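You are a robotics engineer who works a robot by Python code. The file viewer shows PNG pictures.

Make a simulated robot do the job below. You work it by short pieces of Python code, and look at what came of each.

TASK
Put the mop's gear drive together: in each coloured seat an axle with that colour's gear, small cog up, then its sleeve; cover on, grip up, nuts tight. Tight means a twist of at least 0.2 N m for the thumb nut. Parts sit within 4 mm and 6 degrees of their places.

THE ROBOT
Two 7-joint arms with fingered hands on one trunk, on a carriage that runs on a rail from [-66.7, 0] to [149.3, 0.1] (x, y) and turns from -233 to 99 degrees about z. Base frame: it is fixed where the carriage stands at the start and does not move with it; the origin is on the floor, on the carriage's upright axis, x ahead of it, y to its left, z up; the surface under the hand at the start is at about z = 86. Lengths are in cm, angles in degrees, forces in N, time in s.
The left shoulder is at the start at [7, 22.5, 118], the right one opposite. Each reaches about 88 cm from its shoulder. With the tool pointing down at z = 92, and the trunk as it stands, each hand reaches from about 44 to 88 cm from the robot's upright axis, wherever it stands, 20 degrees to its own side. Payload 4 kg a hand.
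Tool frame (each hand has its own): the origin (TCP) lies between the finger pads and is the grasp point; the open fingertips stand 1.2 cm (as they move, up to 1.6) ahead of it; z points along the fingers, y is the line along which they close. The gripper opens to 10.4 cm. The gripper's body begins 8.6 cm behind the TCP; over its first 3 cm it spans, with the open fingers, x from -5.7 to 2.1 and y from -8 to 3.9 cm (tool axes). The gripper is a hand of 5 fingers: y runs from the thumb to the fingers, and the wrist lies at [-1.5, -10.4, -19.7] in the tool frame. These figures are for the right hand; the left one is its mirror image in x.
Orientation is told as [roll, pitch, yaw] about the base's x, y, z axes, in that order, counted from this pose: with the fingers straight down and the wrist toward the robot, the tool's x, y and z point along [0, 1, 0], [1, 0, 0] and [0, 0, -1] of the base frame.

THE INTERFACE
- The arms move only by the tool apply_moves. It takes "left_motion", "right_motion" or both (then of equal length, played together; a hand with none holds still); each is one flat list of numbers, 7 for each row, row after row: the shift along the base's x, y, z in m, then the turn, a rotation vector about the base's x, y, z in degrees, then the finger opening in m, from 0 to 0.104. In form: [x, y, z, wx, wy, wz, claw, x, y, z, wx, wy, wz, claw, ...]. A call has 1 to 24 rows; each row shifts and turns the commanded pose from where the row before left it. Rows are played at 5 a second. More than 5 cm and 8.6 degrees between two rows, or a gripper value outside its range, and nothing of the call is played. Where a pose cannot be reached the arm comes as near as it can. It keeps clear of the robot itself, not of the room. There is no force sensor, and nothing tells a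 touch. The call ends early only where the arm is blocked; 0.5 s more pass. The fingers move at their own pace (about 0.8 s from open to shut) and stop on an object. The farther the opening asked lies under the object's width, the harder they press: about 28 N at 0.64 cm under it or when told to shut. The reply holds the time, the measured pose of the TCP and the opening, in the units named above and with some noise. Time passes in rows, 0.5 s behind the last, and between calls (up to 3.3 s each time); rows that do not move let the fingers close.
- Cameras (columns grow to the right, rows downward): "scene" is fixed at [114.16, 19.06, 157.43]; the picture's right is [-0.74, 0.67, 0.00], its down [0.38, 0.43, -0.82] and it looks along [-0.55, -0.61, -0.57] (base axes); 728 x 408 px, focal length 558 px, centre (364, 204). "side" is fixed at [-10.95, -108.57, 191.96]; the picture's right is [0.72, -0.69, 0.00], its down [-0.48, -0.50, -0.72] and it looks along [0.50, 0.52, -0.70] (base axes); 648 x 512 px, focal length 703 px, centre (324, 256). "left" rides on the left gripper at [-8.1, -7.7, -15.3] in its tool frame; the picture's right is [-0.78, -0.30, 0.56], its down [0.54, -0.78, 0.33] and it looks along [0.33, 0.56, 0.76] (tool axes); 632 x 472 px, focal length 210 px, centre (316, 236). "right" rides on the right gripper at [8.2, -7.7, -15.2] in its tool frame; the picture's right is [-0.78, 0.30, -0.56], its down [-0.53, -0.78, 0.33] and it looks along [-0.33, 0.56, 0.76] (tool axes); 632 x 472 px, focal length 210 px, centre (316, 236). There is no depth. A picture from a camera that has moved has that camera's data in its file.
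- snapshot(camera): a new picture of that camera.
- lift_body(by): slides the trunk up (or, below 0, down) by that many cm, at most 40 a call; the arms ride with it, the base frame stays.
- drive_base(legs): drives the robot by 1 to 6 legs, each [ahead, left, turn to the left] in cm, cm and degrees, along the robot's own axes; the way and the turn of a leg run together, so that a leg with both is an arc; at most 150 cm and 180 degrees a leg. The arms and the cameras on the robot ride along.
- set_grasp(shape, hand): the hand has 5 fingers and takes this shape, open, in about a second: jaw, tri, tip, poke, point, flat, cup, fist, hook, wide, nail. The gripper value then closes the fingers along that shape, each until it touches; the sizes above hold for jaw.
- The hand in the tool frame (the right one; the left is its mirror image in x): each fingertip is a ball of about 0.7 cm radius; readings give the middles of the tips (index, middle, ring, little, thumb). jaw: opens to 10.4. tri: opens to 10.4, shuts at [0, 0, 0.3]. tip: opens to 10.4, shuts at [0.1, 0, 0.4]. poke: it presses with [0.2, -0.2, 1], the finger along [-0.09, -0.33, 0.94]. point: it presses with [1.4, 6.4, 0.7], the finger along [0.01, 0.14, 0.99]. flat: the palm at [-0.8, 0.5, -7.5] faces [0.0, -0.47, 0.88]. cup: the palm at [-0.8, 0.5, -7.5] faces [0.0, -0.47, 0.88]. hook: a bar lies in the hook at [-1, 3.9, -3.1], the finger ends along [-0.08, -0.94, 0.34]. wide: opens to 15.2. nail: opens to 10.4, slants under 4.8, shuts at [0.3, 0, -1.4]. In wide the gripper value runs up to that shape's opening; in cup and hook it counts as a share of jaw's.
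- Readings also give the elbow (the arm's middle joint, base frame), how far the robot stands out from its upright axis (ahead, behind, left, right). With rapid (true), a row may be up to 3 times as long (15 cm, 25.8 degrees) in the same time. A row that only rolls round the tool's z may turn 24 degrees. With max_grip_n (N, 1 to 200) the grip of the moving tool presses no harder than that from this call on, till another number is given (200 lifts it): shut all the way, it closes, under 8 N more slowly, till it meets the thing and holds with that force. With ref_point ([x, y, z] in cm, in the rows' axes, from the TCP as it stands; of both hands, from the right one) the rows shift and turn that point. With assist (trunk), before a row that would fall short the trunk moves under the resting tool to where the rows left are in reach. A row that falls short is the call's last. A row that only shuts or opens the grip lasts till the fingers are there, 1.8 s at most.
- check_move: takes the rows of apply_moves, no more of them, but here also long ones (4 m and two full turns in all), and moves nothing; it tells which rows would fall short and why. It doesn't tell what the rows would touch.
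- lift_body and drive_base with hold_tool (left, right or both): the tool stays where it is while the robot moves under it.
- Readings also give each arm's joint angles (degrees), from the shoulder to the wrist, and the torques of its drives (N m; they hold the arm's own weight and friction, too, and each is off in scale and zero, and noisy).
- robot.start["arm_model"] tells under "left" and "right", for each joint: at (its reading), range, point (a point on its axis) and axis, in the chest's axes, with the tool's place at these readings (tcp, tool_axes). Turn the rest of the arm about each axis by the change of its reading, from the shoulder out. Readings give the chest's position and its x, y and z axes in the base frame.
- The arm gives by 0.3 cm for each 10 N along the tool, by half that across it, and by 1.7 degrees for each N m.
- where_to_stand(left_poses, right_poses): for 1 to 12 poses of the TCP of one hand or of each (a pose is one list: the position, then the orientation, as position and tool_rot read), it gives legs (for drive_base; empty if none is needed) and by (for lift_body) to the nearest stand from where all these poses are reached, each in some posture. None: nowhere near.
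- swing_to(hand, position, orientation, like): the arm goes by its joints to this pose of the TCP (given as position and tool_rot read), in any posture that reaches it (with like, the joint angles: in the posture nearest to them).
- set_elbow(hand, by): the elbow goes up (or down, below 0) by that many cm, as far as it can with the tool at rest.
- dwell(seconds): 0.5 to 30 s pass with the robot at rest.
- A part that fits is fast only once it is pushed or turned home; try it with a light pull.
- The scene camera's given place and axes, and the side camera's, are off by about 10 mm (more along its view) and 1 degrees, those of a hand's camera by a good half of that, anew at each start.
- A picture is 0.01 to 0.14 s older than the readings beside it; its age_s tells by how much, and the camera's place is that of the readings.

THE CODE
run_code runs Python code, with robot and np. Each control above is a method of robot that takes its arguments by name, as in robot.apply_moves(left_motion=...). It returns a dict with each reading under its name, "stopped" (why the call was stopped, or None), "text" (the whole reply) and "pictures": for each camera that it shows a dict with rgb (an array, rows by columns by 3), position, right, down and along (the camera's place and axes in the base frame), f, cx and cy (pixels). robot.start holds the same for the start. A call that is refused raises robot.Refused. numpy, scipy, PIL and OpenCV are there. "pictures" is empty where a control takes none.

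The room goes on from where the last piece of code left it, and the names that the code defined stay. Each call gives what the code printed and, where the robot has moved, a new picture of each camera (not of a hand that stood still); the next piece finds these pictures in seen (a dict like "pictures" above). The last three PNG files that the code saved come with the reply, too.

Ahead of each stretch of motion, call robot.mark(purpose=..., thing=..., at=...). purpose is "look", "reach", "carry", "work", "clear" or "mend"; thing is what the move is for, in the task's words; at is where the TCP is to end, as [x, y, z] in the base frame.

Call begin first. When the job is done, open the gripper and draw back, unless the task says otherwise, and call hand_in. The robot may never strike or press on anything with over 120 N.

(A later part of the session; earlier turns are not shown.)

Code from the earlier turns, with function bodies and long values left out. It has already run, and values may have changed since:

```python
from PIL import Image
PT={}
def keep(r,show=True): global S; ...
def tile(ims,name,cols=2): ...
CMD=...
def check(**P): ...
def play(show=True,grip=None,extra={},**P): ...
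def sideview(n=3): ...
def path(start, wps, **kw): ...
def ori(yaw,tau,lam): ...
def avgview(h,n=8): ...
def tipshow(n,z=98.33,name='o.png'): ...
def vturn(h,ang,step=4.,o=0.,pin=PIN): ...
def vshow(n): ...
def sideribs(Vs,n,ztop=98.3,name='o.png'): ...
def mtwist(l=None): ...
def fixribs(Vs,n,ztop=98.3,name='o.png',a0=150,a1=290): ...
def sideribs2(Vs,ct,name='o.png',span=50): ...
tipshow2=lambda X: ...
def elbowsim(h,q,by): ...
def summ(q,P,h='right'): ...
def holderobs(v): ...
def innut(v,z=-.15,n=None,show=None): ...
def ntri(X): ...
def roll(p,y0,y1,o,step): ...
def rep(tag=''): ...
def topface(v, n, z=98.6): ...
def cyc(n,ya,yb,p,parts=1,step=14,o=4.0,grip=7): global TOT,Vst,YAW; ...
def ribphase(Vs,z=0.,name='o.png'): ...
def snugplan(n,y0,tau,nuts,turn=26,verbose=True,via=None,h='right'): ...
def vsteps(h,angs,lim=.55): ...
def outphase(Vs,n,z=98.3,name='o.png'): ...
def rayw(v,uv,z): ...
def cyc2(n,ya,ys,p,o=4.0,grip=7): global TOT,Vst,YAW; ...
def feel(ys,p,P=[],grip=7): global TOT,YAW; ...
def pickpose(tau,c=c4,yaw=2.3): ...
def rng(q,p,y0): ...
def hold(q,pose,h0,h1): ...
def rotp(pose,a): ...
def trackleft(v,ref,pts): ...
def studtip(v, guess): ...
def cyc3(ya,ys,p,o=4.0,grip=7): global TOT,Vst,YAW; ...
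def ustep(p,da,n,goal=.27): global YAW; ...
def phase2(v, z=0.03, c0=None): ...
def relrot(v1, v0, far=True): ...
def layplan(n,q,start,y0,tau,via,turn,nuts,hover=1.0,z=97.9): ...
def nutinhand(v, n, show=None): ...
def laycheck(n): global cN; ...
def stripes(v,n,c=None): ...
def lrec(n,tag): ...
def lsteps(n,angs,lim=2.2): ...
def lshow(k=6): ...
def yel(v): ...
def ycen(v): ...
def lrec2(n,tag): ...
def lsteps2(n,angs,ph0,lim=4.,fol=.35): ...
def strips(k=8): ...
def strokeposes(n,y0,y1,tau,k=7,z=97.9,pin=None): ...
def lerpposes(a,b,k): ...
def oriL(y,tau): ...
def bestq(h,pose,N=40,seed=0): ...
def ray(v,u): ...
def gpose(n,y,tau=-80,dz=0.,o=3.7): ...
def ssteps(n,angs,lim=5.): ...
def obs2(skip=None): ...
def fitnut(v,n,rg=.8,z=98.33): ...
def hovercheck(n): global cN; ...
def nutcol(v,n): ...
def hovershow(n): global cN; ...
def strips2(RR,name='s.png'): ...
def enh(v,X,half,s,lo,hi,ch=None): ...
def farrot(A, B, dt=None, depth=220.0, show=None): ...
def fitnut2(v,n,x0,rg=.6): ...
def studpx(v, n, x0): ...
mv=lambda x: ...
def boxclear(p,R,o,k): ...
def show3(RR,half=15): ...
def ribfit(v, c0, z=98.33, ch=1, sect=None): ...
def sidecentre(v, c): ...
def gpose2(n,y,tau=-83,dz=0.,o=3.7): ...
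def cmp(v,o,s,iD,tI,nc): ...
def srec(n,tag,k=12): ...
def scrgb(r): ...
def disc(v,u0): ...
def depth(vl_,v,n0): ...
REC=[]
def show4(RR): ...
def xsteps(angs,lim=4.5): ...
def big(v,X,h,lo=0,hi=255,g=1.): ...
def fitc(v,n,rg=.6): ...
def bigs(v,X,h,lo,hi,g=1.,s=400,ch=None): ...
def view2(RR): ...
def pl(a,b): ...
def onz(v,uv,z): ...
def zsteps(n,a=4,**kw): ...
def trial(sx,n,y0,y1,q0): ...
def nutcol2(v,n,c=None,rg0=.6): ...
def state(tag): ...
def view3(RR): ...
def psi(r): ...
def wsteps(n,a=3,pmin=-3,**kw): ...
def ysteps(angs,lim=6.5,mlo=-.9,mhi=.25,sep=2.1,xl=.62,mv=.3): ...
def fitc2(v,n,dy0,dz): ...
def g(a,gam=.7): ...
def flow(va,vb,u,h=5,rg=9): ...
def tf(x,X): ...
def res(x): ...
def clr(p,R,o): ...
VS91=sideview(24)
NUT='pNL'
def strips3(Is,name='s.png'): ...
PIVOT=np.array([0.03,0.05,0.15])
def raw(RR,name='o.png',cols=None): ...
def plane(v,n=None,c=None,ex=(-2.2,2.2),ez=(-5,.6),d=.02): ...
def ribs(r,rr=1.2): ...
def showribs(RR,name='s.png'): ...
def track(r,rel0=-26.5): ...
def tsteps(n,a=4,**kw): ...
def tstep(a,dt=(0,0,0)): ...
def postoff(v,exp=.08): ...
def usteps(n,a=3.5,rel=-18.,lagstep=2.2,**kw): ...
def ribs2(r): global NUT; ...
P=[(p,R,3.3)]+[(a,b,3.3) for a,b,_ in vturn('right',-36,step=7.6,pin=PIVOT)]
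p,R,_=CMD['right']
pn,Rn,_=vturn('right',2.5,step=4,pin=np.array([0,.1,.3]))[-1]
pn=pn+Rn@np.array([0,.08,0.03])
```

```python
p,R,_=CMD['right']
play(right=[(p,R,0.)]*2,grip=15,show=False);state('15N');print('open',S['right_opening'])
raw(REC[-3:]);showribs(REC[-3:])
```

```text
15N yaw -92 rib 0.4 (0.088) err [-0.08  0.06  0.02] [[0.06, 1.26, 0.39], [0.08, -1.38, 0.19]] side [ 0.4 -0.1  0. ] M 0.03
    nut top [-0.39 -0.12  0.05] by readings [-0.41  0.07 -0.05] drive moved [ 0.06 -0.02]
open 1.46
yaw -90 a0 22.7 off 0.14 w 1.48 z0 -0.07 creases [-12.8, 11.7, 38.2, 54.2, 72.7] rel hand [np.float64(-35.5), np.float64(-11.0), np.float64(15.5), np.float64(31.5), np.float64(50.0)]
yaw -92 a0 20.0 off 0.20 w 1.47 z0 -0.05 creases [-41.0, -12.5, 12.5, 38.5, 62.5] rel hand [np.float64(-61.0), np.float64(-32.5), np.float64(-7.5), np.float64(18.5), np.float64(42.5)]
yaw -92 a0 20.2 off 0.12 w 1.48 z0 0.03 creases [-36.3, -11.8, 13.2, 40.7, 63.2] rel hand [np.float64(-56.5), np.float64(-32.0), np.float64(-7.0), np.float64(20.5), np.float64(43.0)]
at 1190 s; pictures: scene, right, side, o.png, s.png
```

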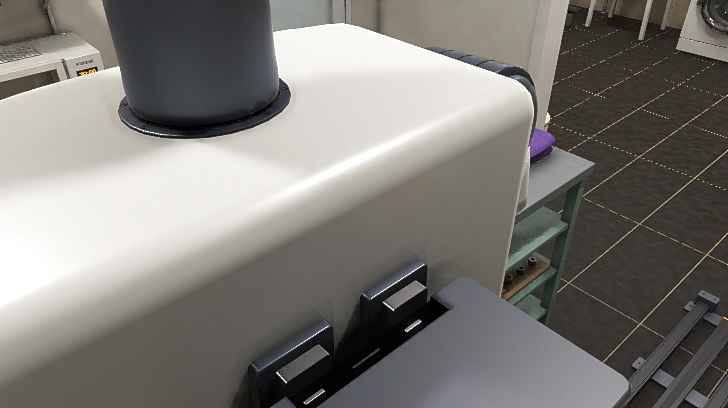

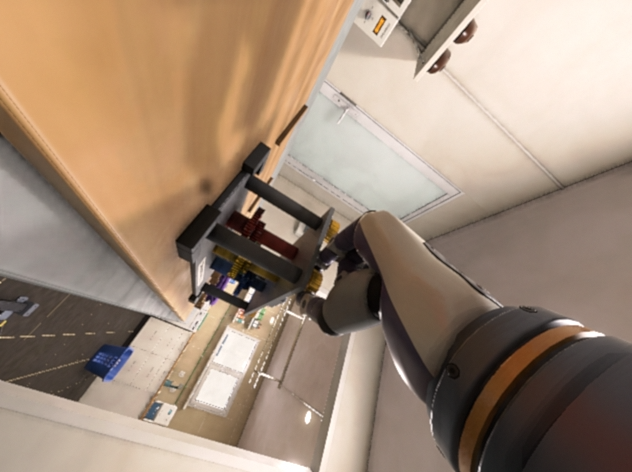

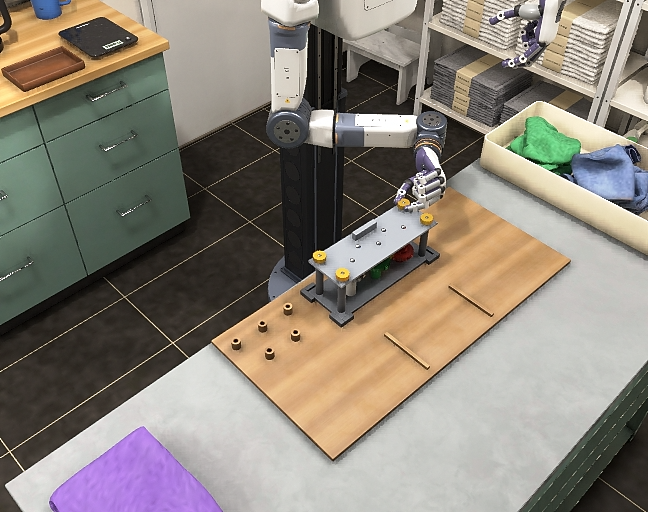

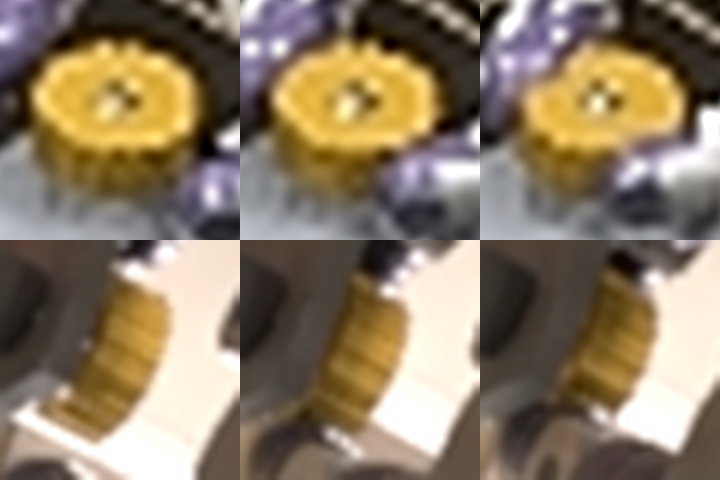

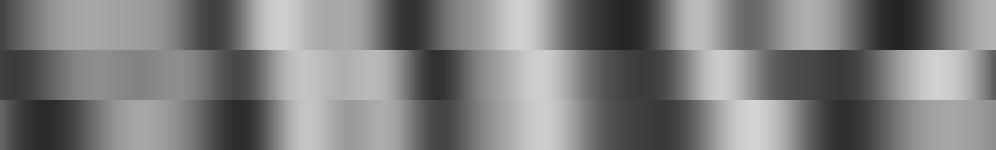

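```python
PIVOT=np.array([0.03,0.0,0.2])
tstep(3,(0,0,-.15))
raw(REC[-3:]);showribs(REC[-3:])
```

```text
turn yaw -95 rib 2.3 (0.082) err [-0.21  0.07 -0.01] [[0.16, 1.35, 0.4], [0.08, -1.38, 0.19]] side [ 0.4  0.1 -0.1] M -0.03
    nut top [-0.44 -0.11  0.15] by readings [-0.48  0.    0.08] drive moved [ 0.06 -0.02]
    open 1.39
yaw -92 a0 20.0 off 0.20 w 1.47 z0 -0.05 creases [-41.0, -12.5, 12.5, 38.5, 62.5] rel hand [np.float64(-61.0), np.float64(-32.5), np.float64(-7.5), np.float64(18.5), np.float64(42.5)]
yaw -92 a0 20.2 off 0.12 w 1.48 z0 0.03 creases [-36.3, -11.8, 13.2, 40.7, 63.2] rel hand [np.float64(-56.5), np.float64(-32.0), np.float64(-7.0), np.float64(20.5), np.float64(43.0)]
yaw -95 a0 17.5 off 0.01 w 1.51 z0 0.03 creases [-35.0, -17.0, 14.0, 41.5, 61.5] rel hand [np.float64(-52.5), np.float64(-34.5), np.float64(-3.5), np.float64(24.0), np.float64(44.0)]
at 1190 s; pictures: scene, side, o.png, s.png
```

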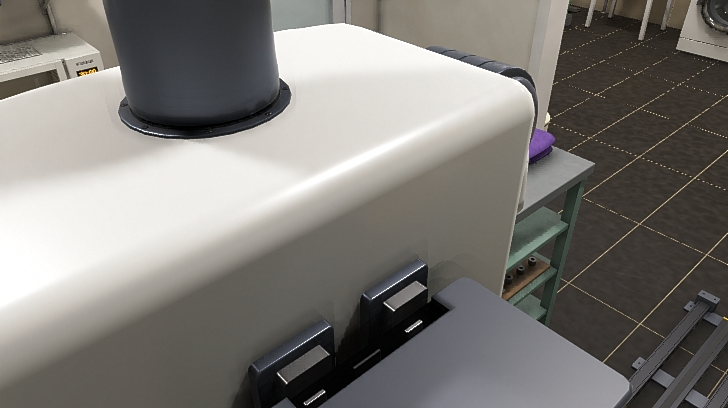

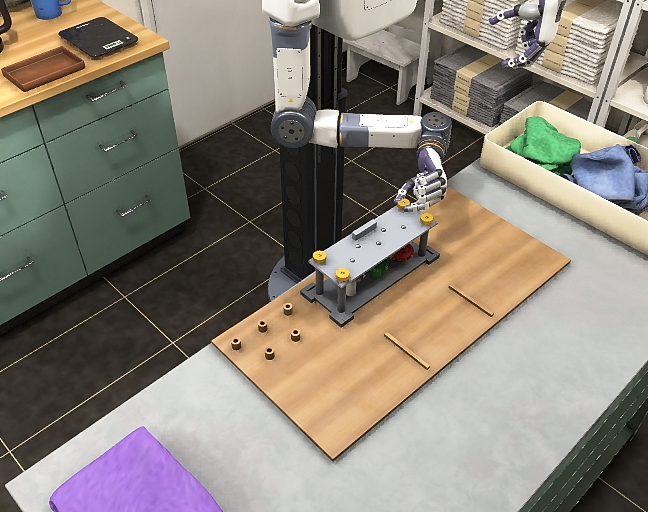

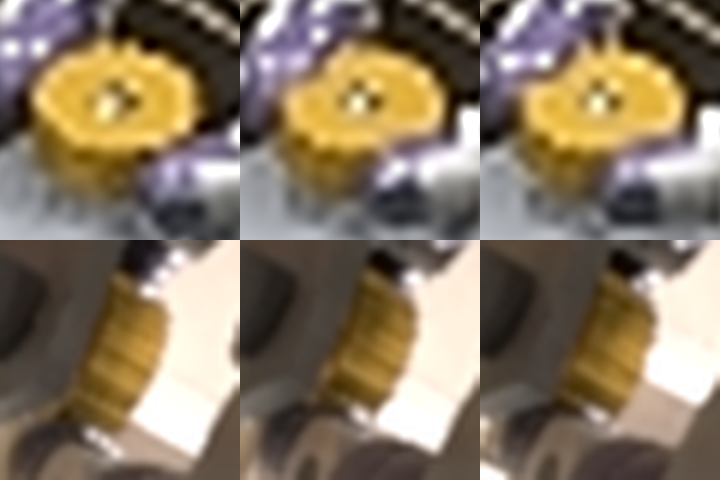

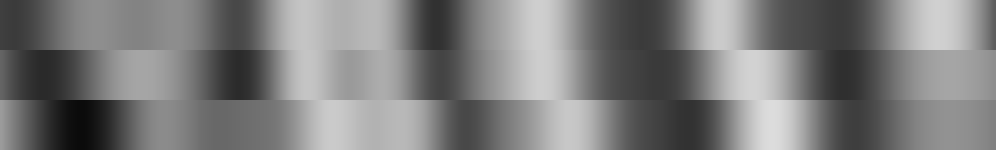

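```python
tstep(2.5,(0,0,-.1))
raw(REC[-3:]);showribs(REC[-4:])
```

```text
turn yaw -98 rib 6.0 (0.070) err [-0.27  0.05  0.07] [[0.29, 1.38, 0.39], [-0.05, -1.51, 0.23]] side [ 2.9  0.6 -0.5] M -0.23
    nut top [-0.28 -0.13  0.22] by readings [-0.3   0.04  0.13] drive moved [ 0.06 -0.02]
    open 1.38
yaw -92 a0 20.0 off 0.20 w 1.47 z0 -0.05 creases [-41.0, -12.5, 12.5, 38.5, 62.5] rel hand [np.float64(-61.0), np.float64(-32.5), np.float64(-7.5), np.float64(18.5), np.float64(42.5)]
yaw -92 a0 20.2 off 0.12 w 1.48 z0 0.03 creases [-36.3, -11.8, 13.2, 40.7, 63.2] rel hand [np.float64(-56.5), np.float64(-32.0), np.float64(-7.0), np.float64(20.5), np.float64(43.0)]
yaw -95 a0 17.5 off 0.01 w 1.51 z0 0.03 creases [-35.0, -17.0, 14.0, 41.5, 61.5] rel hand [np.float64(-52.5), np.float64(-34.5), np.float64(-3.5), np.float64(24.0), np.float64(44.0)]
yaw -98 a0 14.7 off 0.04 w 1.47 z0 0.00 creases [-35.3, -12.8, 12.7, 38.2, 58.7] rel hand [np.float64(-50.0), np.float64(-27.5), np.float64(-2.0), np.float64(23.5), np.float64(44.0)]
at 1191 s; pictures: scene, side, o.png, s.png
```

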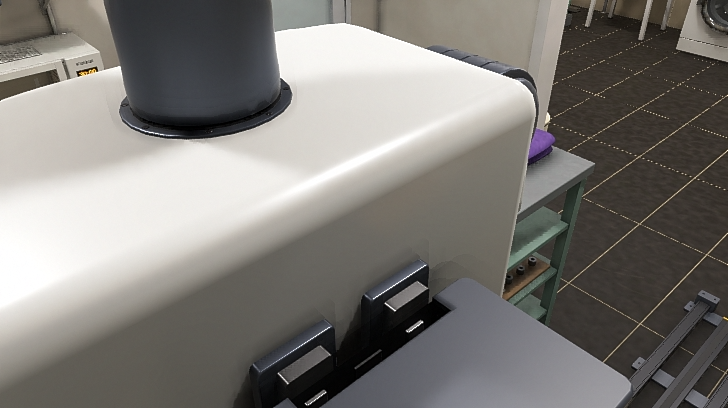

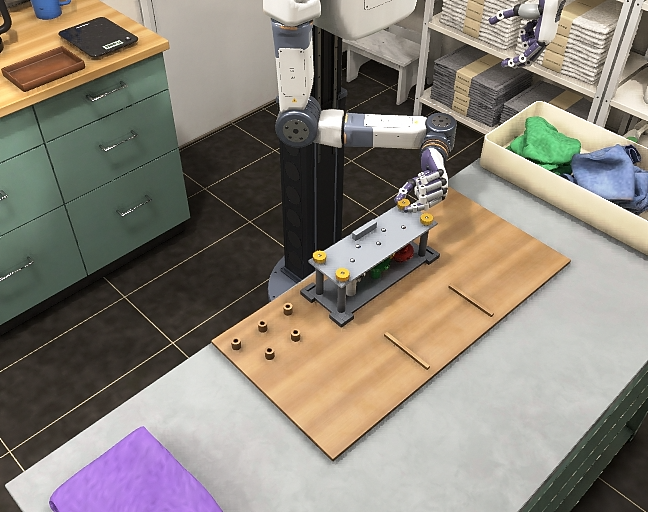

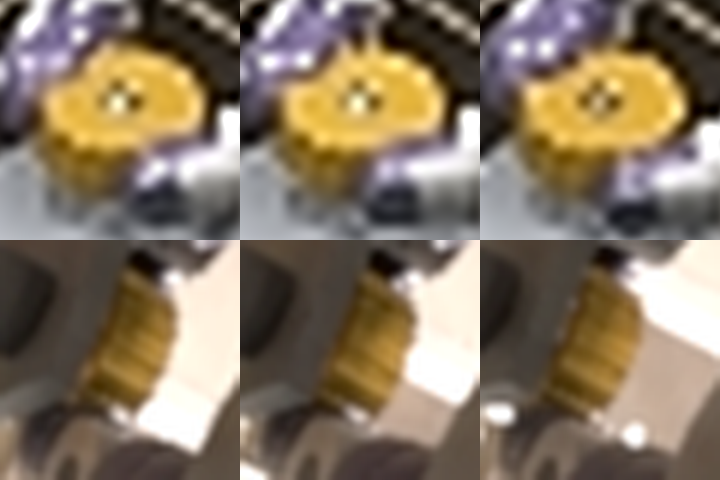

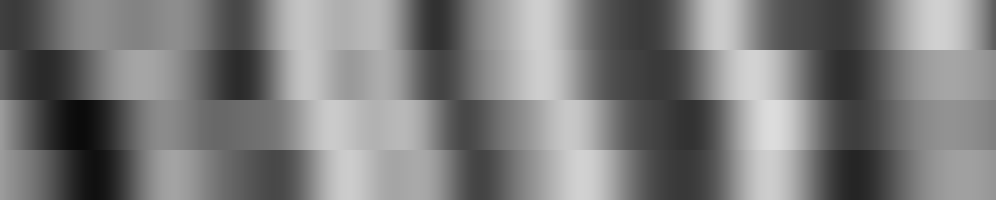

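```python
tstep(2.5,(0,0,0))
raw(REC[-3:]);showribs(REC[-4:])
```

```text
turn yaw -100 rib 2.5 (0.046) err [-0.23  0.11  0.07] [[0.06, 1.21, 0.39], [-0.09, -1.5, 0.31]] side [ 1.   0.4 -0.3] M -0.10
    nut top [-0.42 -0.16  0.14] by readings [-0.48 -0.05  0.06] drive moved [ 0.06 -0.02]
    open 1.1
yaw -92 a0 20.2 off 0.12 w 1.48 z0 0.03 creases [-36.3, -11.8, 13.2, 40.7, 63.2] rel hand [np.float64(-56.5), np.float64(-32.0), np.float64(-7.0), np.float64(20.5), np.float64(43.0)]
yaw -95 a0 17.5 off 0.01 w 1.51 z0 0.03 creases [-35.0, -17.0, 14.0, 41.5, 61.5] rel hand [np.float64(-52.5), np.float64(-34.5), np.float64(-3.5), np.float64(24.0), np.float64(44.0)]
yaw -98 a0 14.7 off 0.04 w 1.47 z0 0.00 creases [-35.3, -12.8, 12.7, 38.2, 58.7] rel hand [np.float64(-50.0), np.float64(-27.5), np.float64(-2.0), np.float64(23.5), np.float64(44.0)]
yaw -100 a0 12.1 off 0.02 w 1.48 z0 0.21 creases [-11.4, 14.1, 39.1, 72.6] rel hand [np.float64(-23.5), np.float64(2.0), np.float64(27.0), np.float64(60.5)]
at 1192 s; pictures: scene, side, o.png, s.png
```

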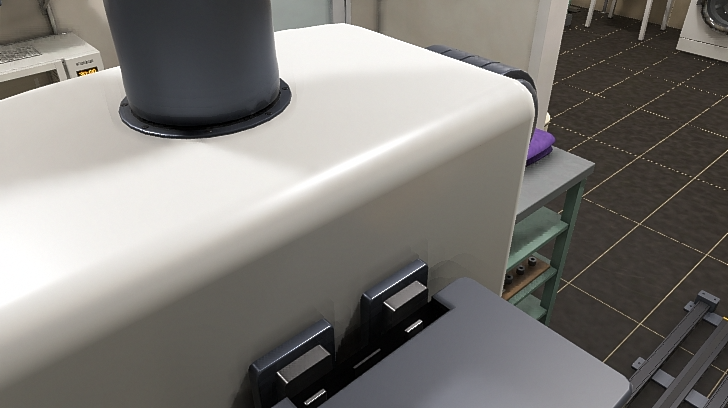

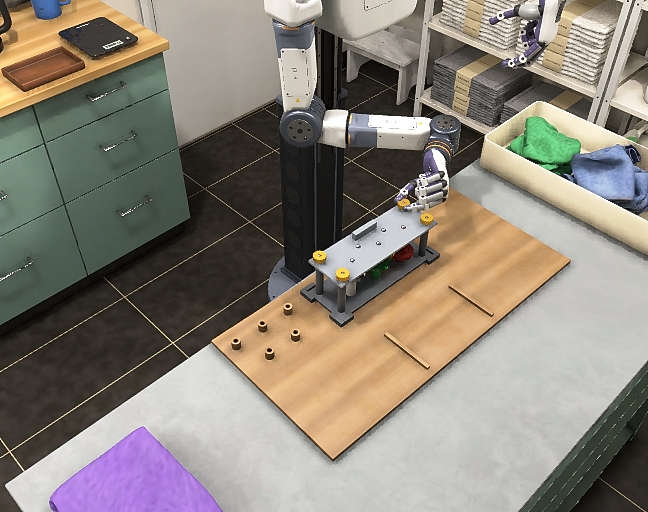

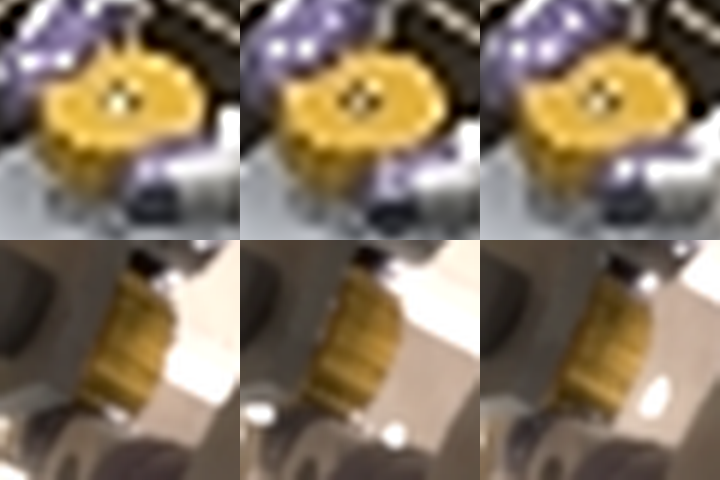

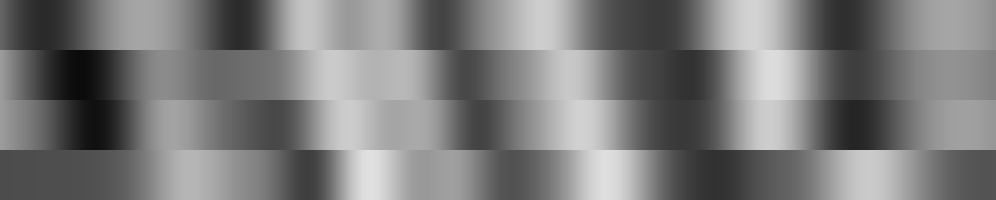

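```python
p,R,_=CMD['right']
robot.mark(purpose='clear',thing='thumb nut',at=[84.,-41.,111.])
play(right=[(p,R,3.4)],show=False);state('open');raw(REC[-3:]);showribs([REC[-7],REC[-2],REC[-1]])
```

```text
open yaw -100 rib 21.2 (0.040) err [0.04 0.02 0.01] [[0.02, 2.51, 0.4], [0.04, -2.53, 0.31]] side [ 0.6  0.1 -0.1] M -0.04
    nut top [-0.36 -0.02  0.36] by readings [-0.46  0.02  0.29] drive moved [0.06 0.  ]
yaw -90 a0 22.7 off 0.14 w 1.48 z0 -0.07 creases [-12.8, 11.7, 38.2, 54.2, 72.7] rel hand [np.float64(-35.5), np.float64(-11.0), np.float64(15.5), np.float64(31.5), np.float64(50.0)]
yaw -100 a0 12.1 off 0.02 w 1.48 z0 0.21 creases [-11.4, 14.1, 39.1, 72.6] rel hand [np.float64(-23.5), np.float64(2.0), np.float64(27.0), np.float64(60.5)]
yaw -100 a0 12.0 off 0.05 w 1.47 z0 0.32 creases [-46.5, -22.5, -12.5, 1.0, 14.0, 45.5, 59.0] rel hand [np.float64(-58.5), np.float64(-34.5), np.float64(-24.5), np.float64(-11.0), np.float64(2.0), np.float64(33.5), np.float64(47.0)]
at 1194 s; pictures: scene, right, side, o.png, s.png
```

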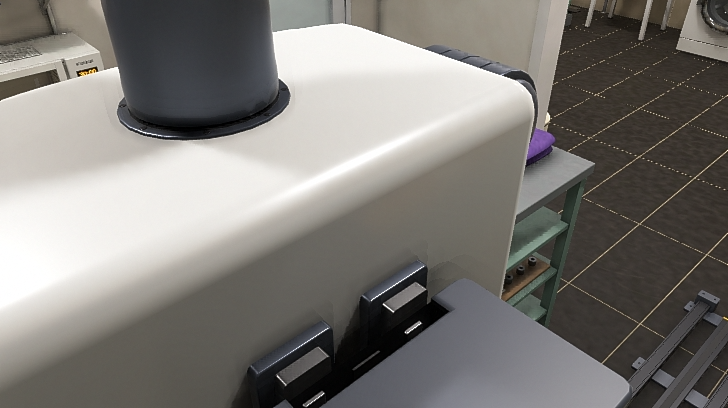

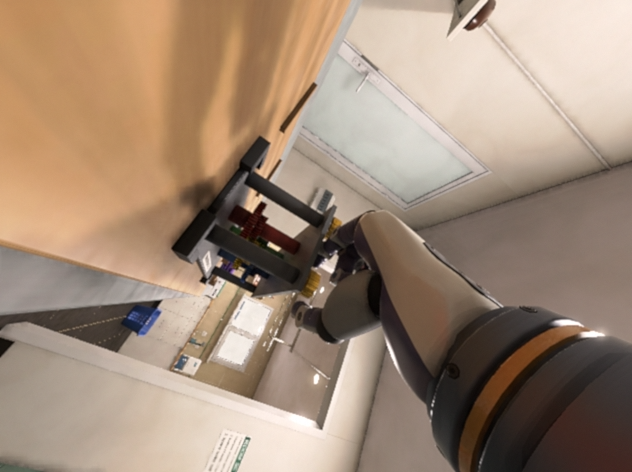

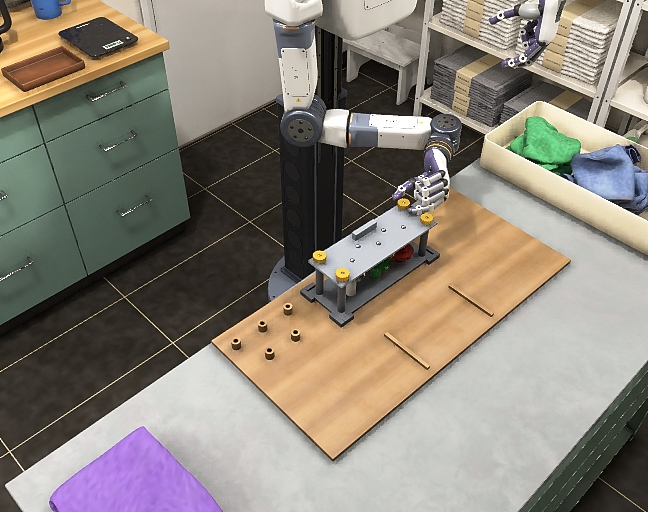

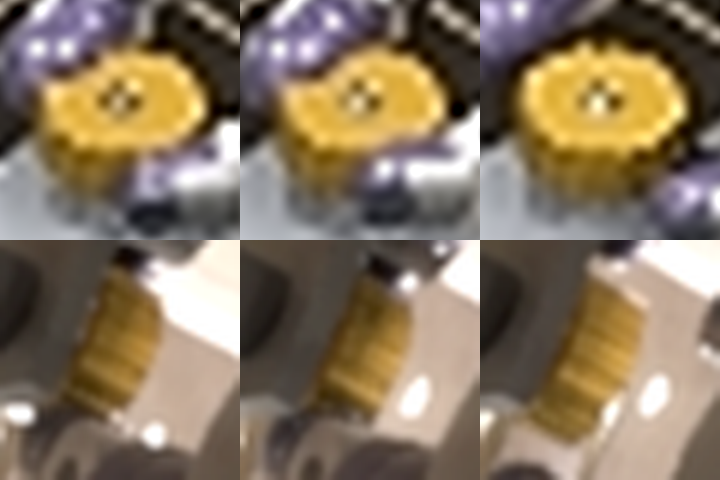

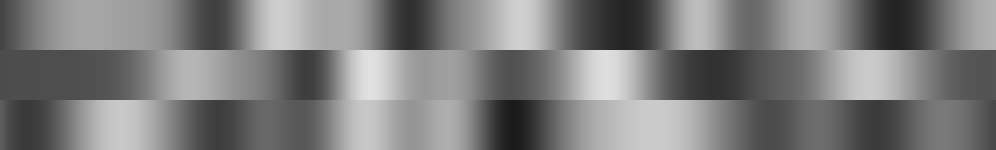

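```python
p,R,_=CMD['right'];Rn=ori(-70,-83,0);pe=np.array([84.,-34.,112.])
P=path(CMD['right'],[(p+[0,0,4.5],R,None),(pe,Rn,7.)],vmax=3,wmax=7)
print(len(P),[(q[0].round(1).tolist(),q[2]) for q in P]);c=check(right=P);print(c)
if c.startswith('every row'):
    robot.mark(purpose='clear',thing='thumb nut',at=[float(x) for x in pe]);play(right=P)
    VF=sideview(12);VH=avgview('right',6);VL=avgview('left',6)
    def big(v,box,k): return Image.fromarray(np.clip(v['rgb'],0,255).astype(np.uint8)).crop(box).resize(((box[2]-box[0])*k,(box[3]-box[1])*k),Image.LANCZOS)
    tile([big(VF,(280,180,460,340),4),big(VS91,(280,180,460,340),4)],'o.png',cols=2)
    Image.fromarray(VL['rgb']).save('l.png')
```

```text
8 [([80.2, -40.4, 98.9], 3.4), ([80.3, -40.3, 101.4], 3.4), ([80.7, -39.5, 103.7], 7.0), ([81.5, -38.2, 105.7], 7.0), ([82.3, -36.9, 107.7], 7.0), ([83.1, -35.6, 109.7], 7.0), ([83.7, -34.4, 111.4], 7.0), ([84.0, -34.0, 112.0], 7.0)]
every row is in reach
right fingertips at the last pose, as now bent (base frame): [[84.5, -36.5, 112.0], [88.2, -32.0, 113.5], [88.7, -31.5, 115.2], [89.1, -31.2, 116.4], [82.9, -31.7, 112.0]]
t 1195.5 right pos [ 83.95 -33.84 112.03] err [-0.05  0.16  0.03] rot [-83.2, 0.3, -70.1] rerr [ 0.21  0.29 -0.1 ] open 6.86 
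  tips [[0.03, 4.26, 0.41], [-0.85, -0.4, -4.76], [-2.43, -0.74, -5.61], [-3.6, -0.95, -6.15], [-0.01, -4.29, 0.31]] 
  q [-12.0, 14.7, -56.2, 134.0, -86.9, -92.1, -21.3] tau [2.61, -2.12, -1.72, 5.82, -0.65, 0.46, 0.08]
at 1196 s; pictures: scene, right, side, o.png, l.png
```

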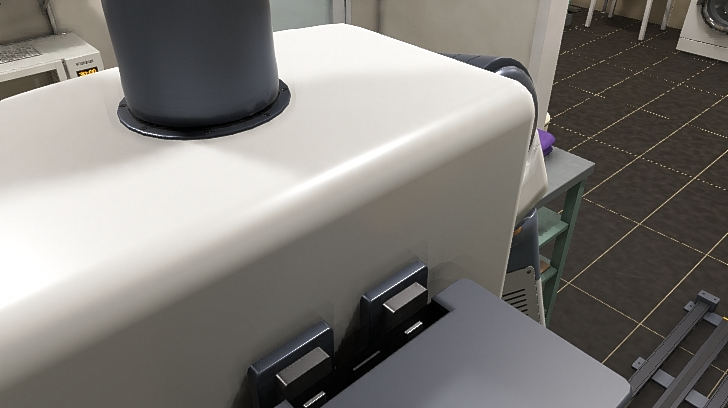

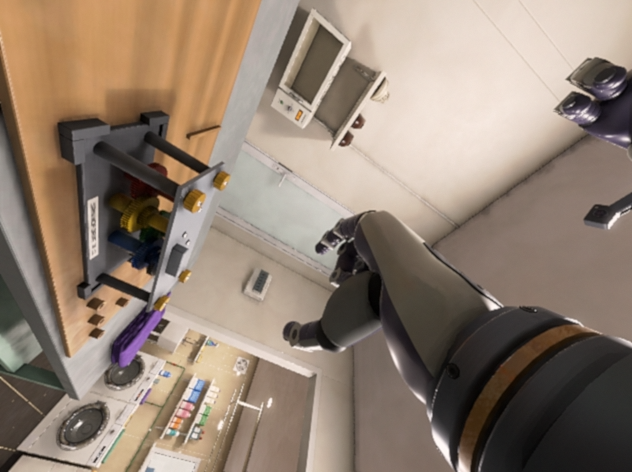

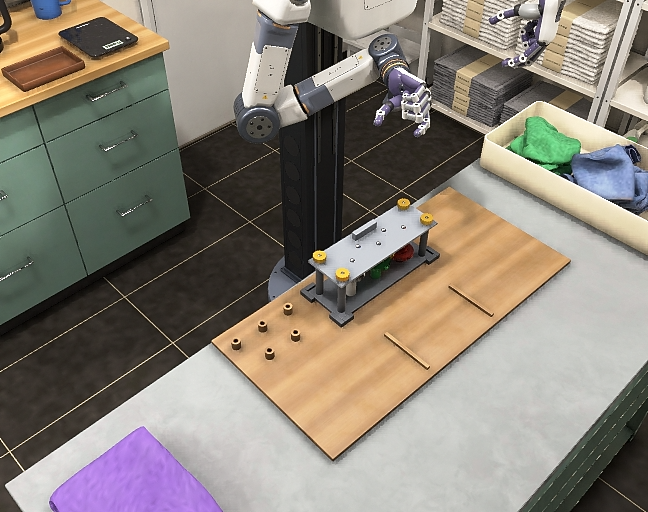

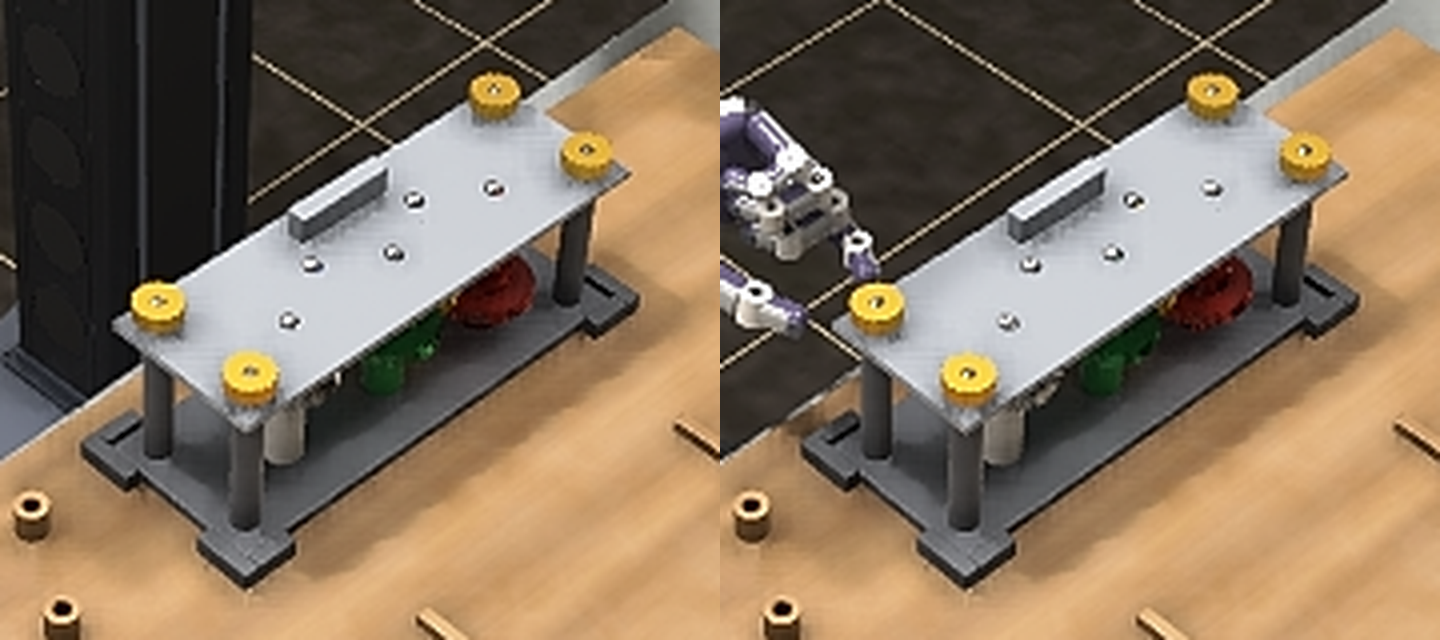

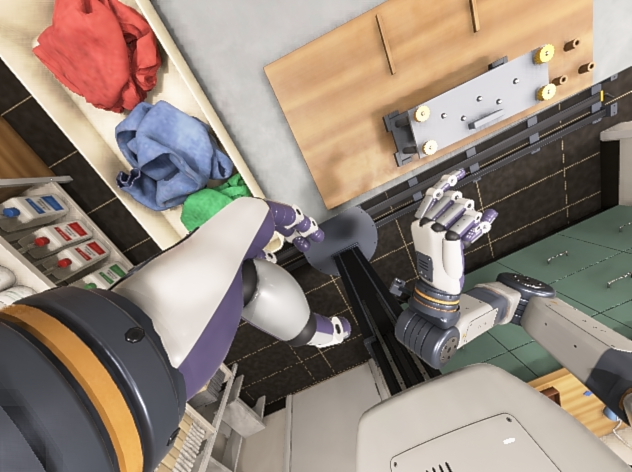

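```python
def up(v,box,k,rot=0):
    a=(255*np.clip(v['rgb']/255.*1.25,0,1)**.6).astype(np.uint8)
    im=Image.fromarray(a).crop(box);im=im.resize((im.width*k,im.height*k),Image.LANCZOS);return im.rotate(rot,expand=False,resample=Image.BICUBIC)
tile([up(VH,(50,110,250,330),3,110),up(REC[92]['v'],(120,190,320,410),3,125)],'o.png',cols=2)
s0=robot.start['pictures']['side']['rgb'] if 'side' in robot.start['pictures'] else None
tile([Image.fromarray(s0),Image.fromarray(np.clip(VF['rgb'],0,255).astype(np.uint8))],'s.png',cols=2)
for n in('pFL','pNL','pFR','pNR'): print(n,fitc(VF,n,.48).round(2),PT[n])
```

```text
pFL [ 79.64 -46.68  98.33] [ 79.52 -46.72  98.5 ]
pNL [ 79.91 -40.26  98.33] [ 79.81 -40.32  98.5 ]
pFR [ 56.   -45.82  98.33] [ 55.94 -45.94  98.5 ]
pNR [ 56.26 -39.38  98.33] [ 56.18 -39.48  98.5 ]
at 1196 s; pictures: o.png, s.png
```

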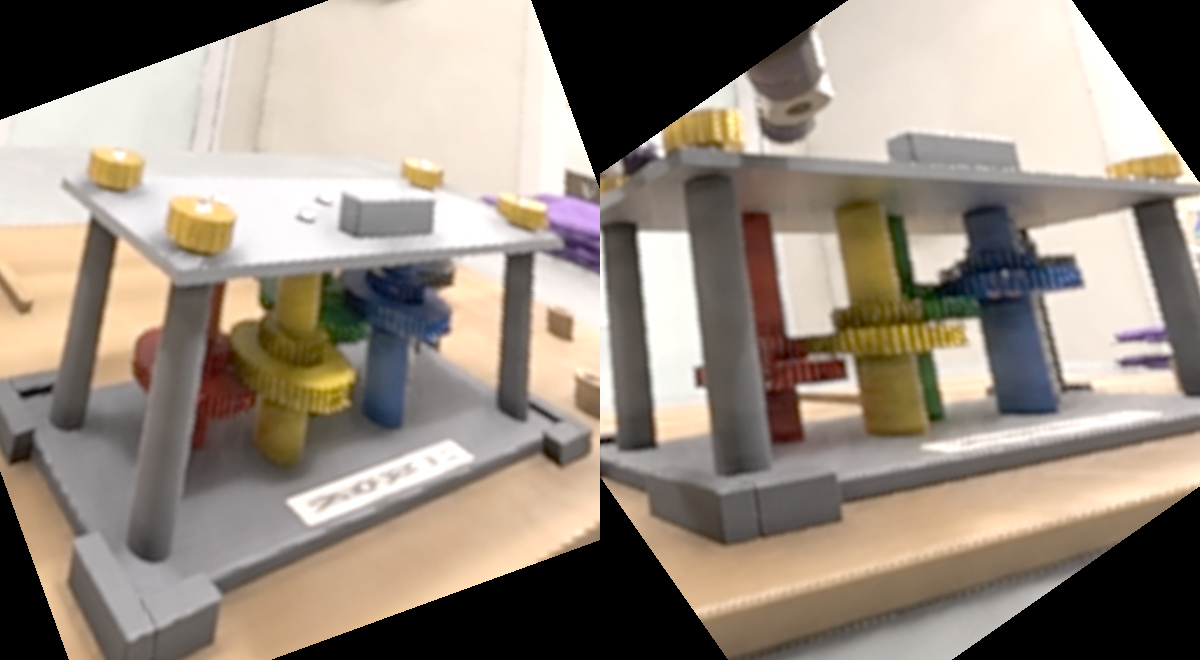

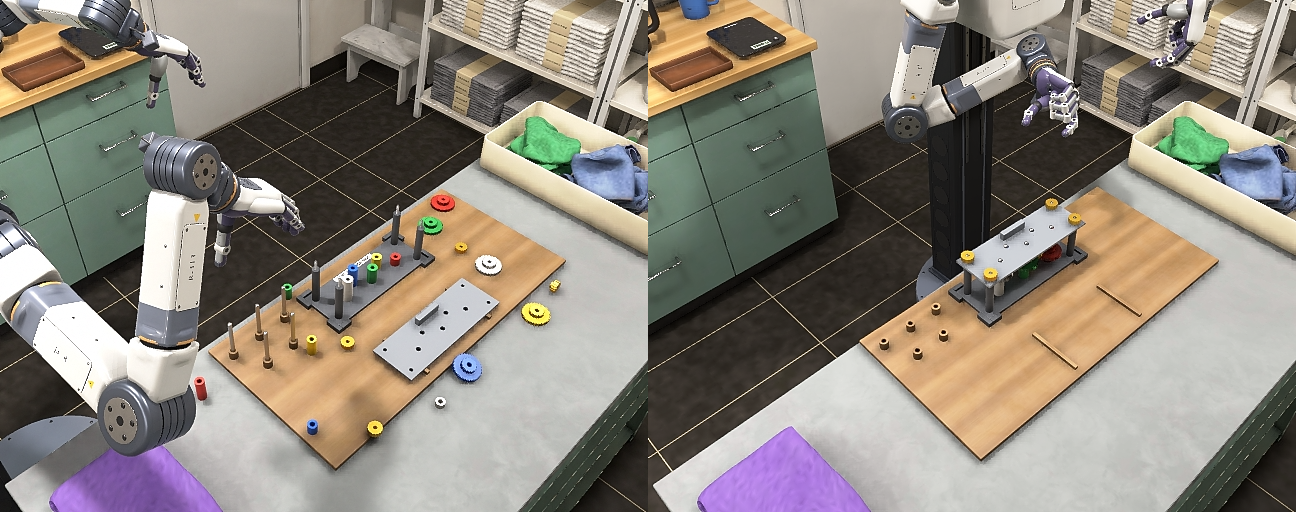

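Request:
hand_in()

```text
Handed in.
```

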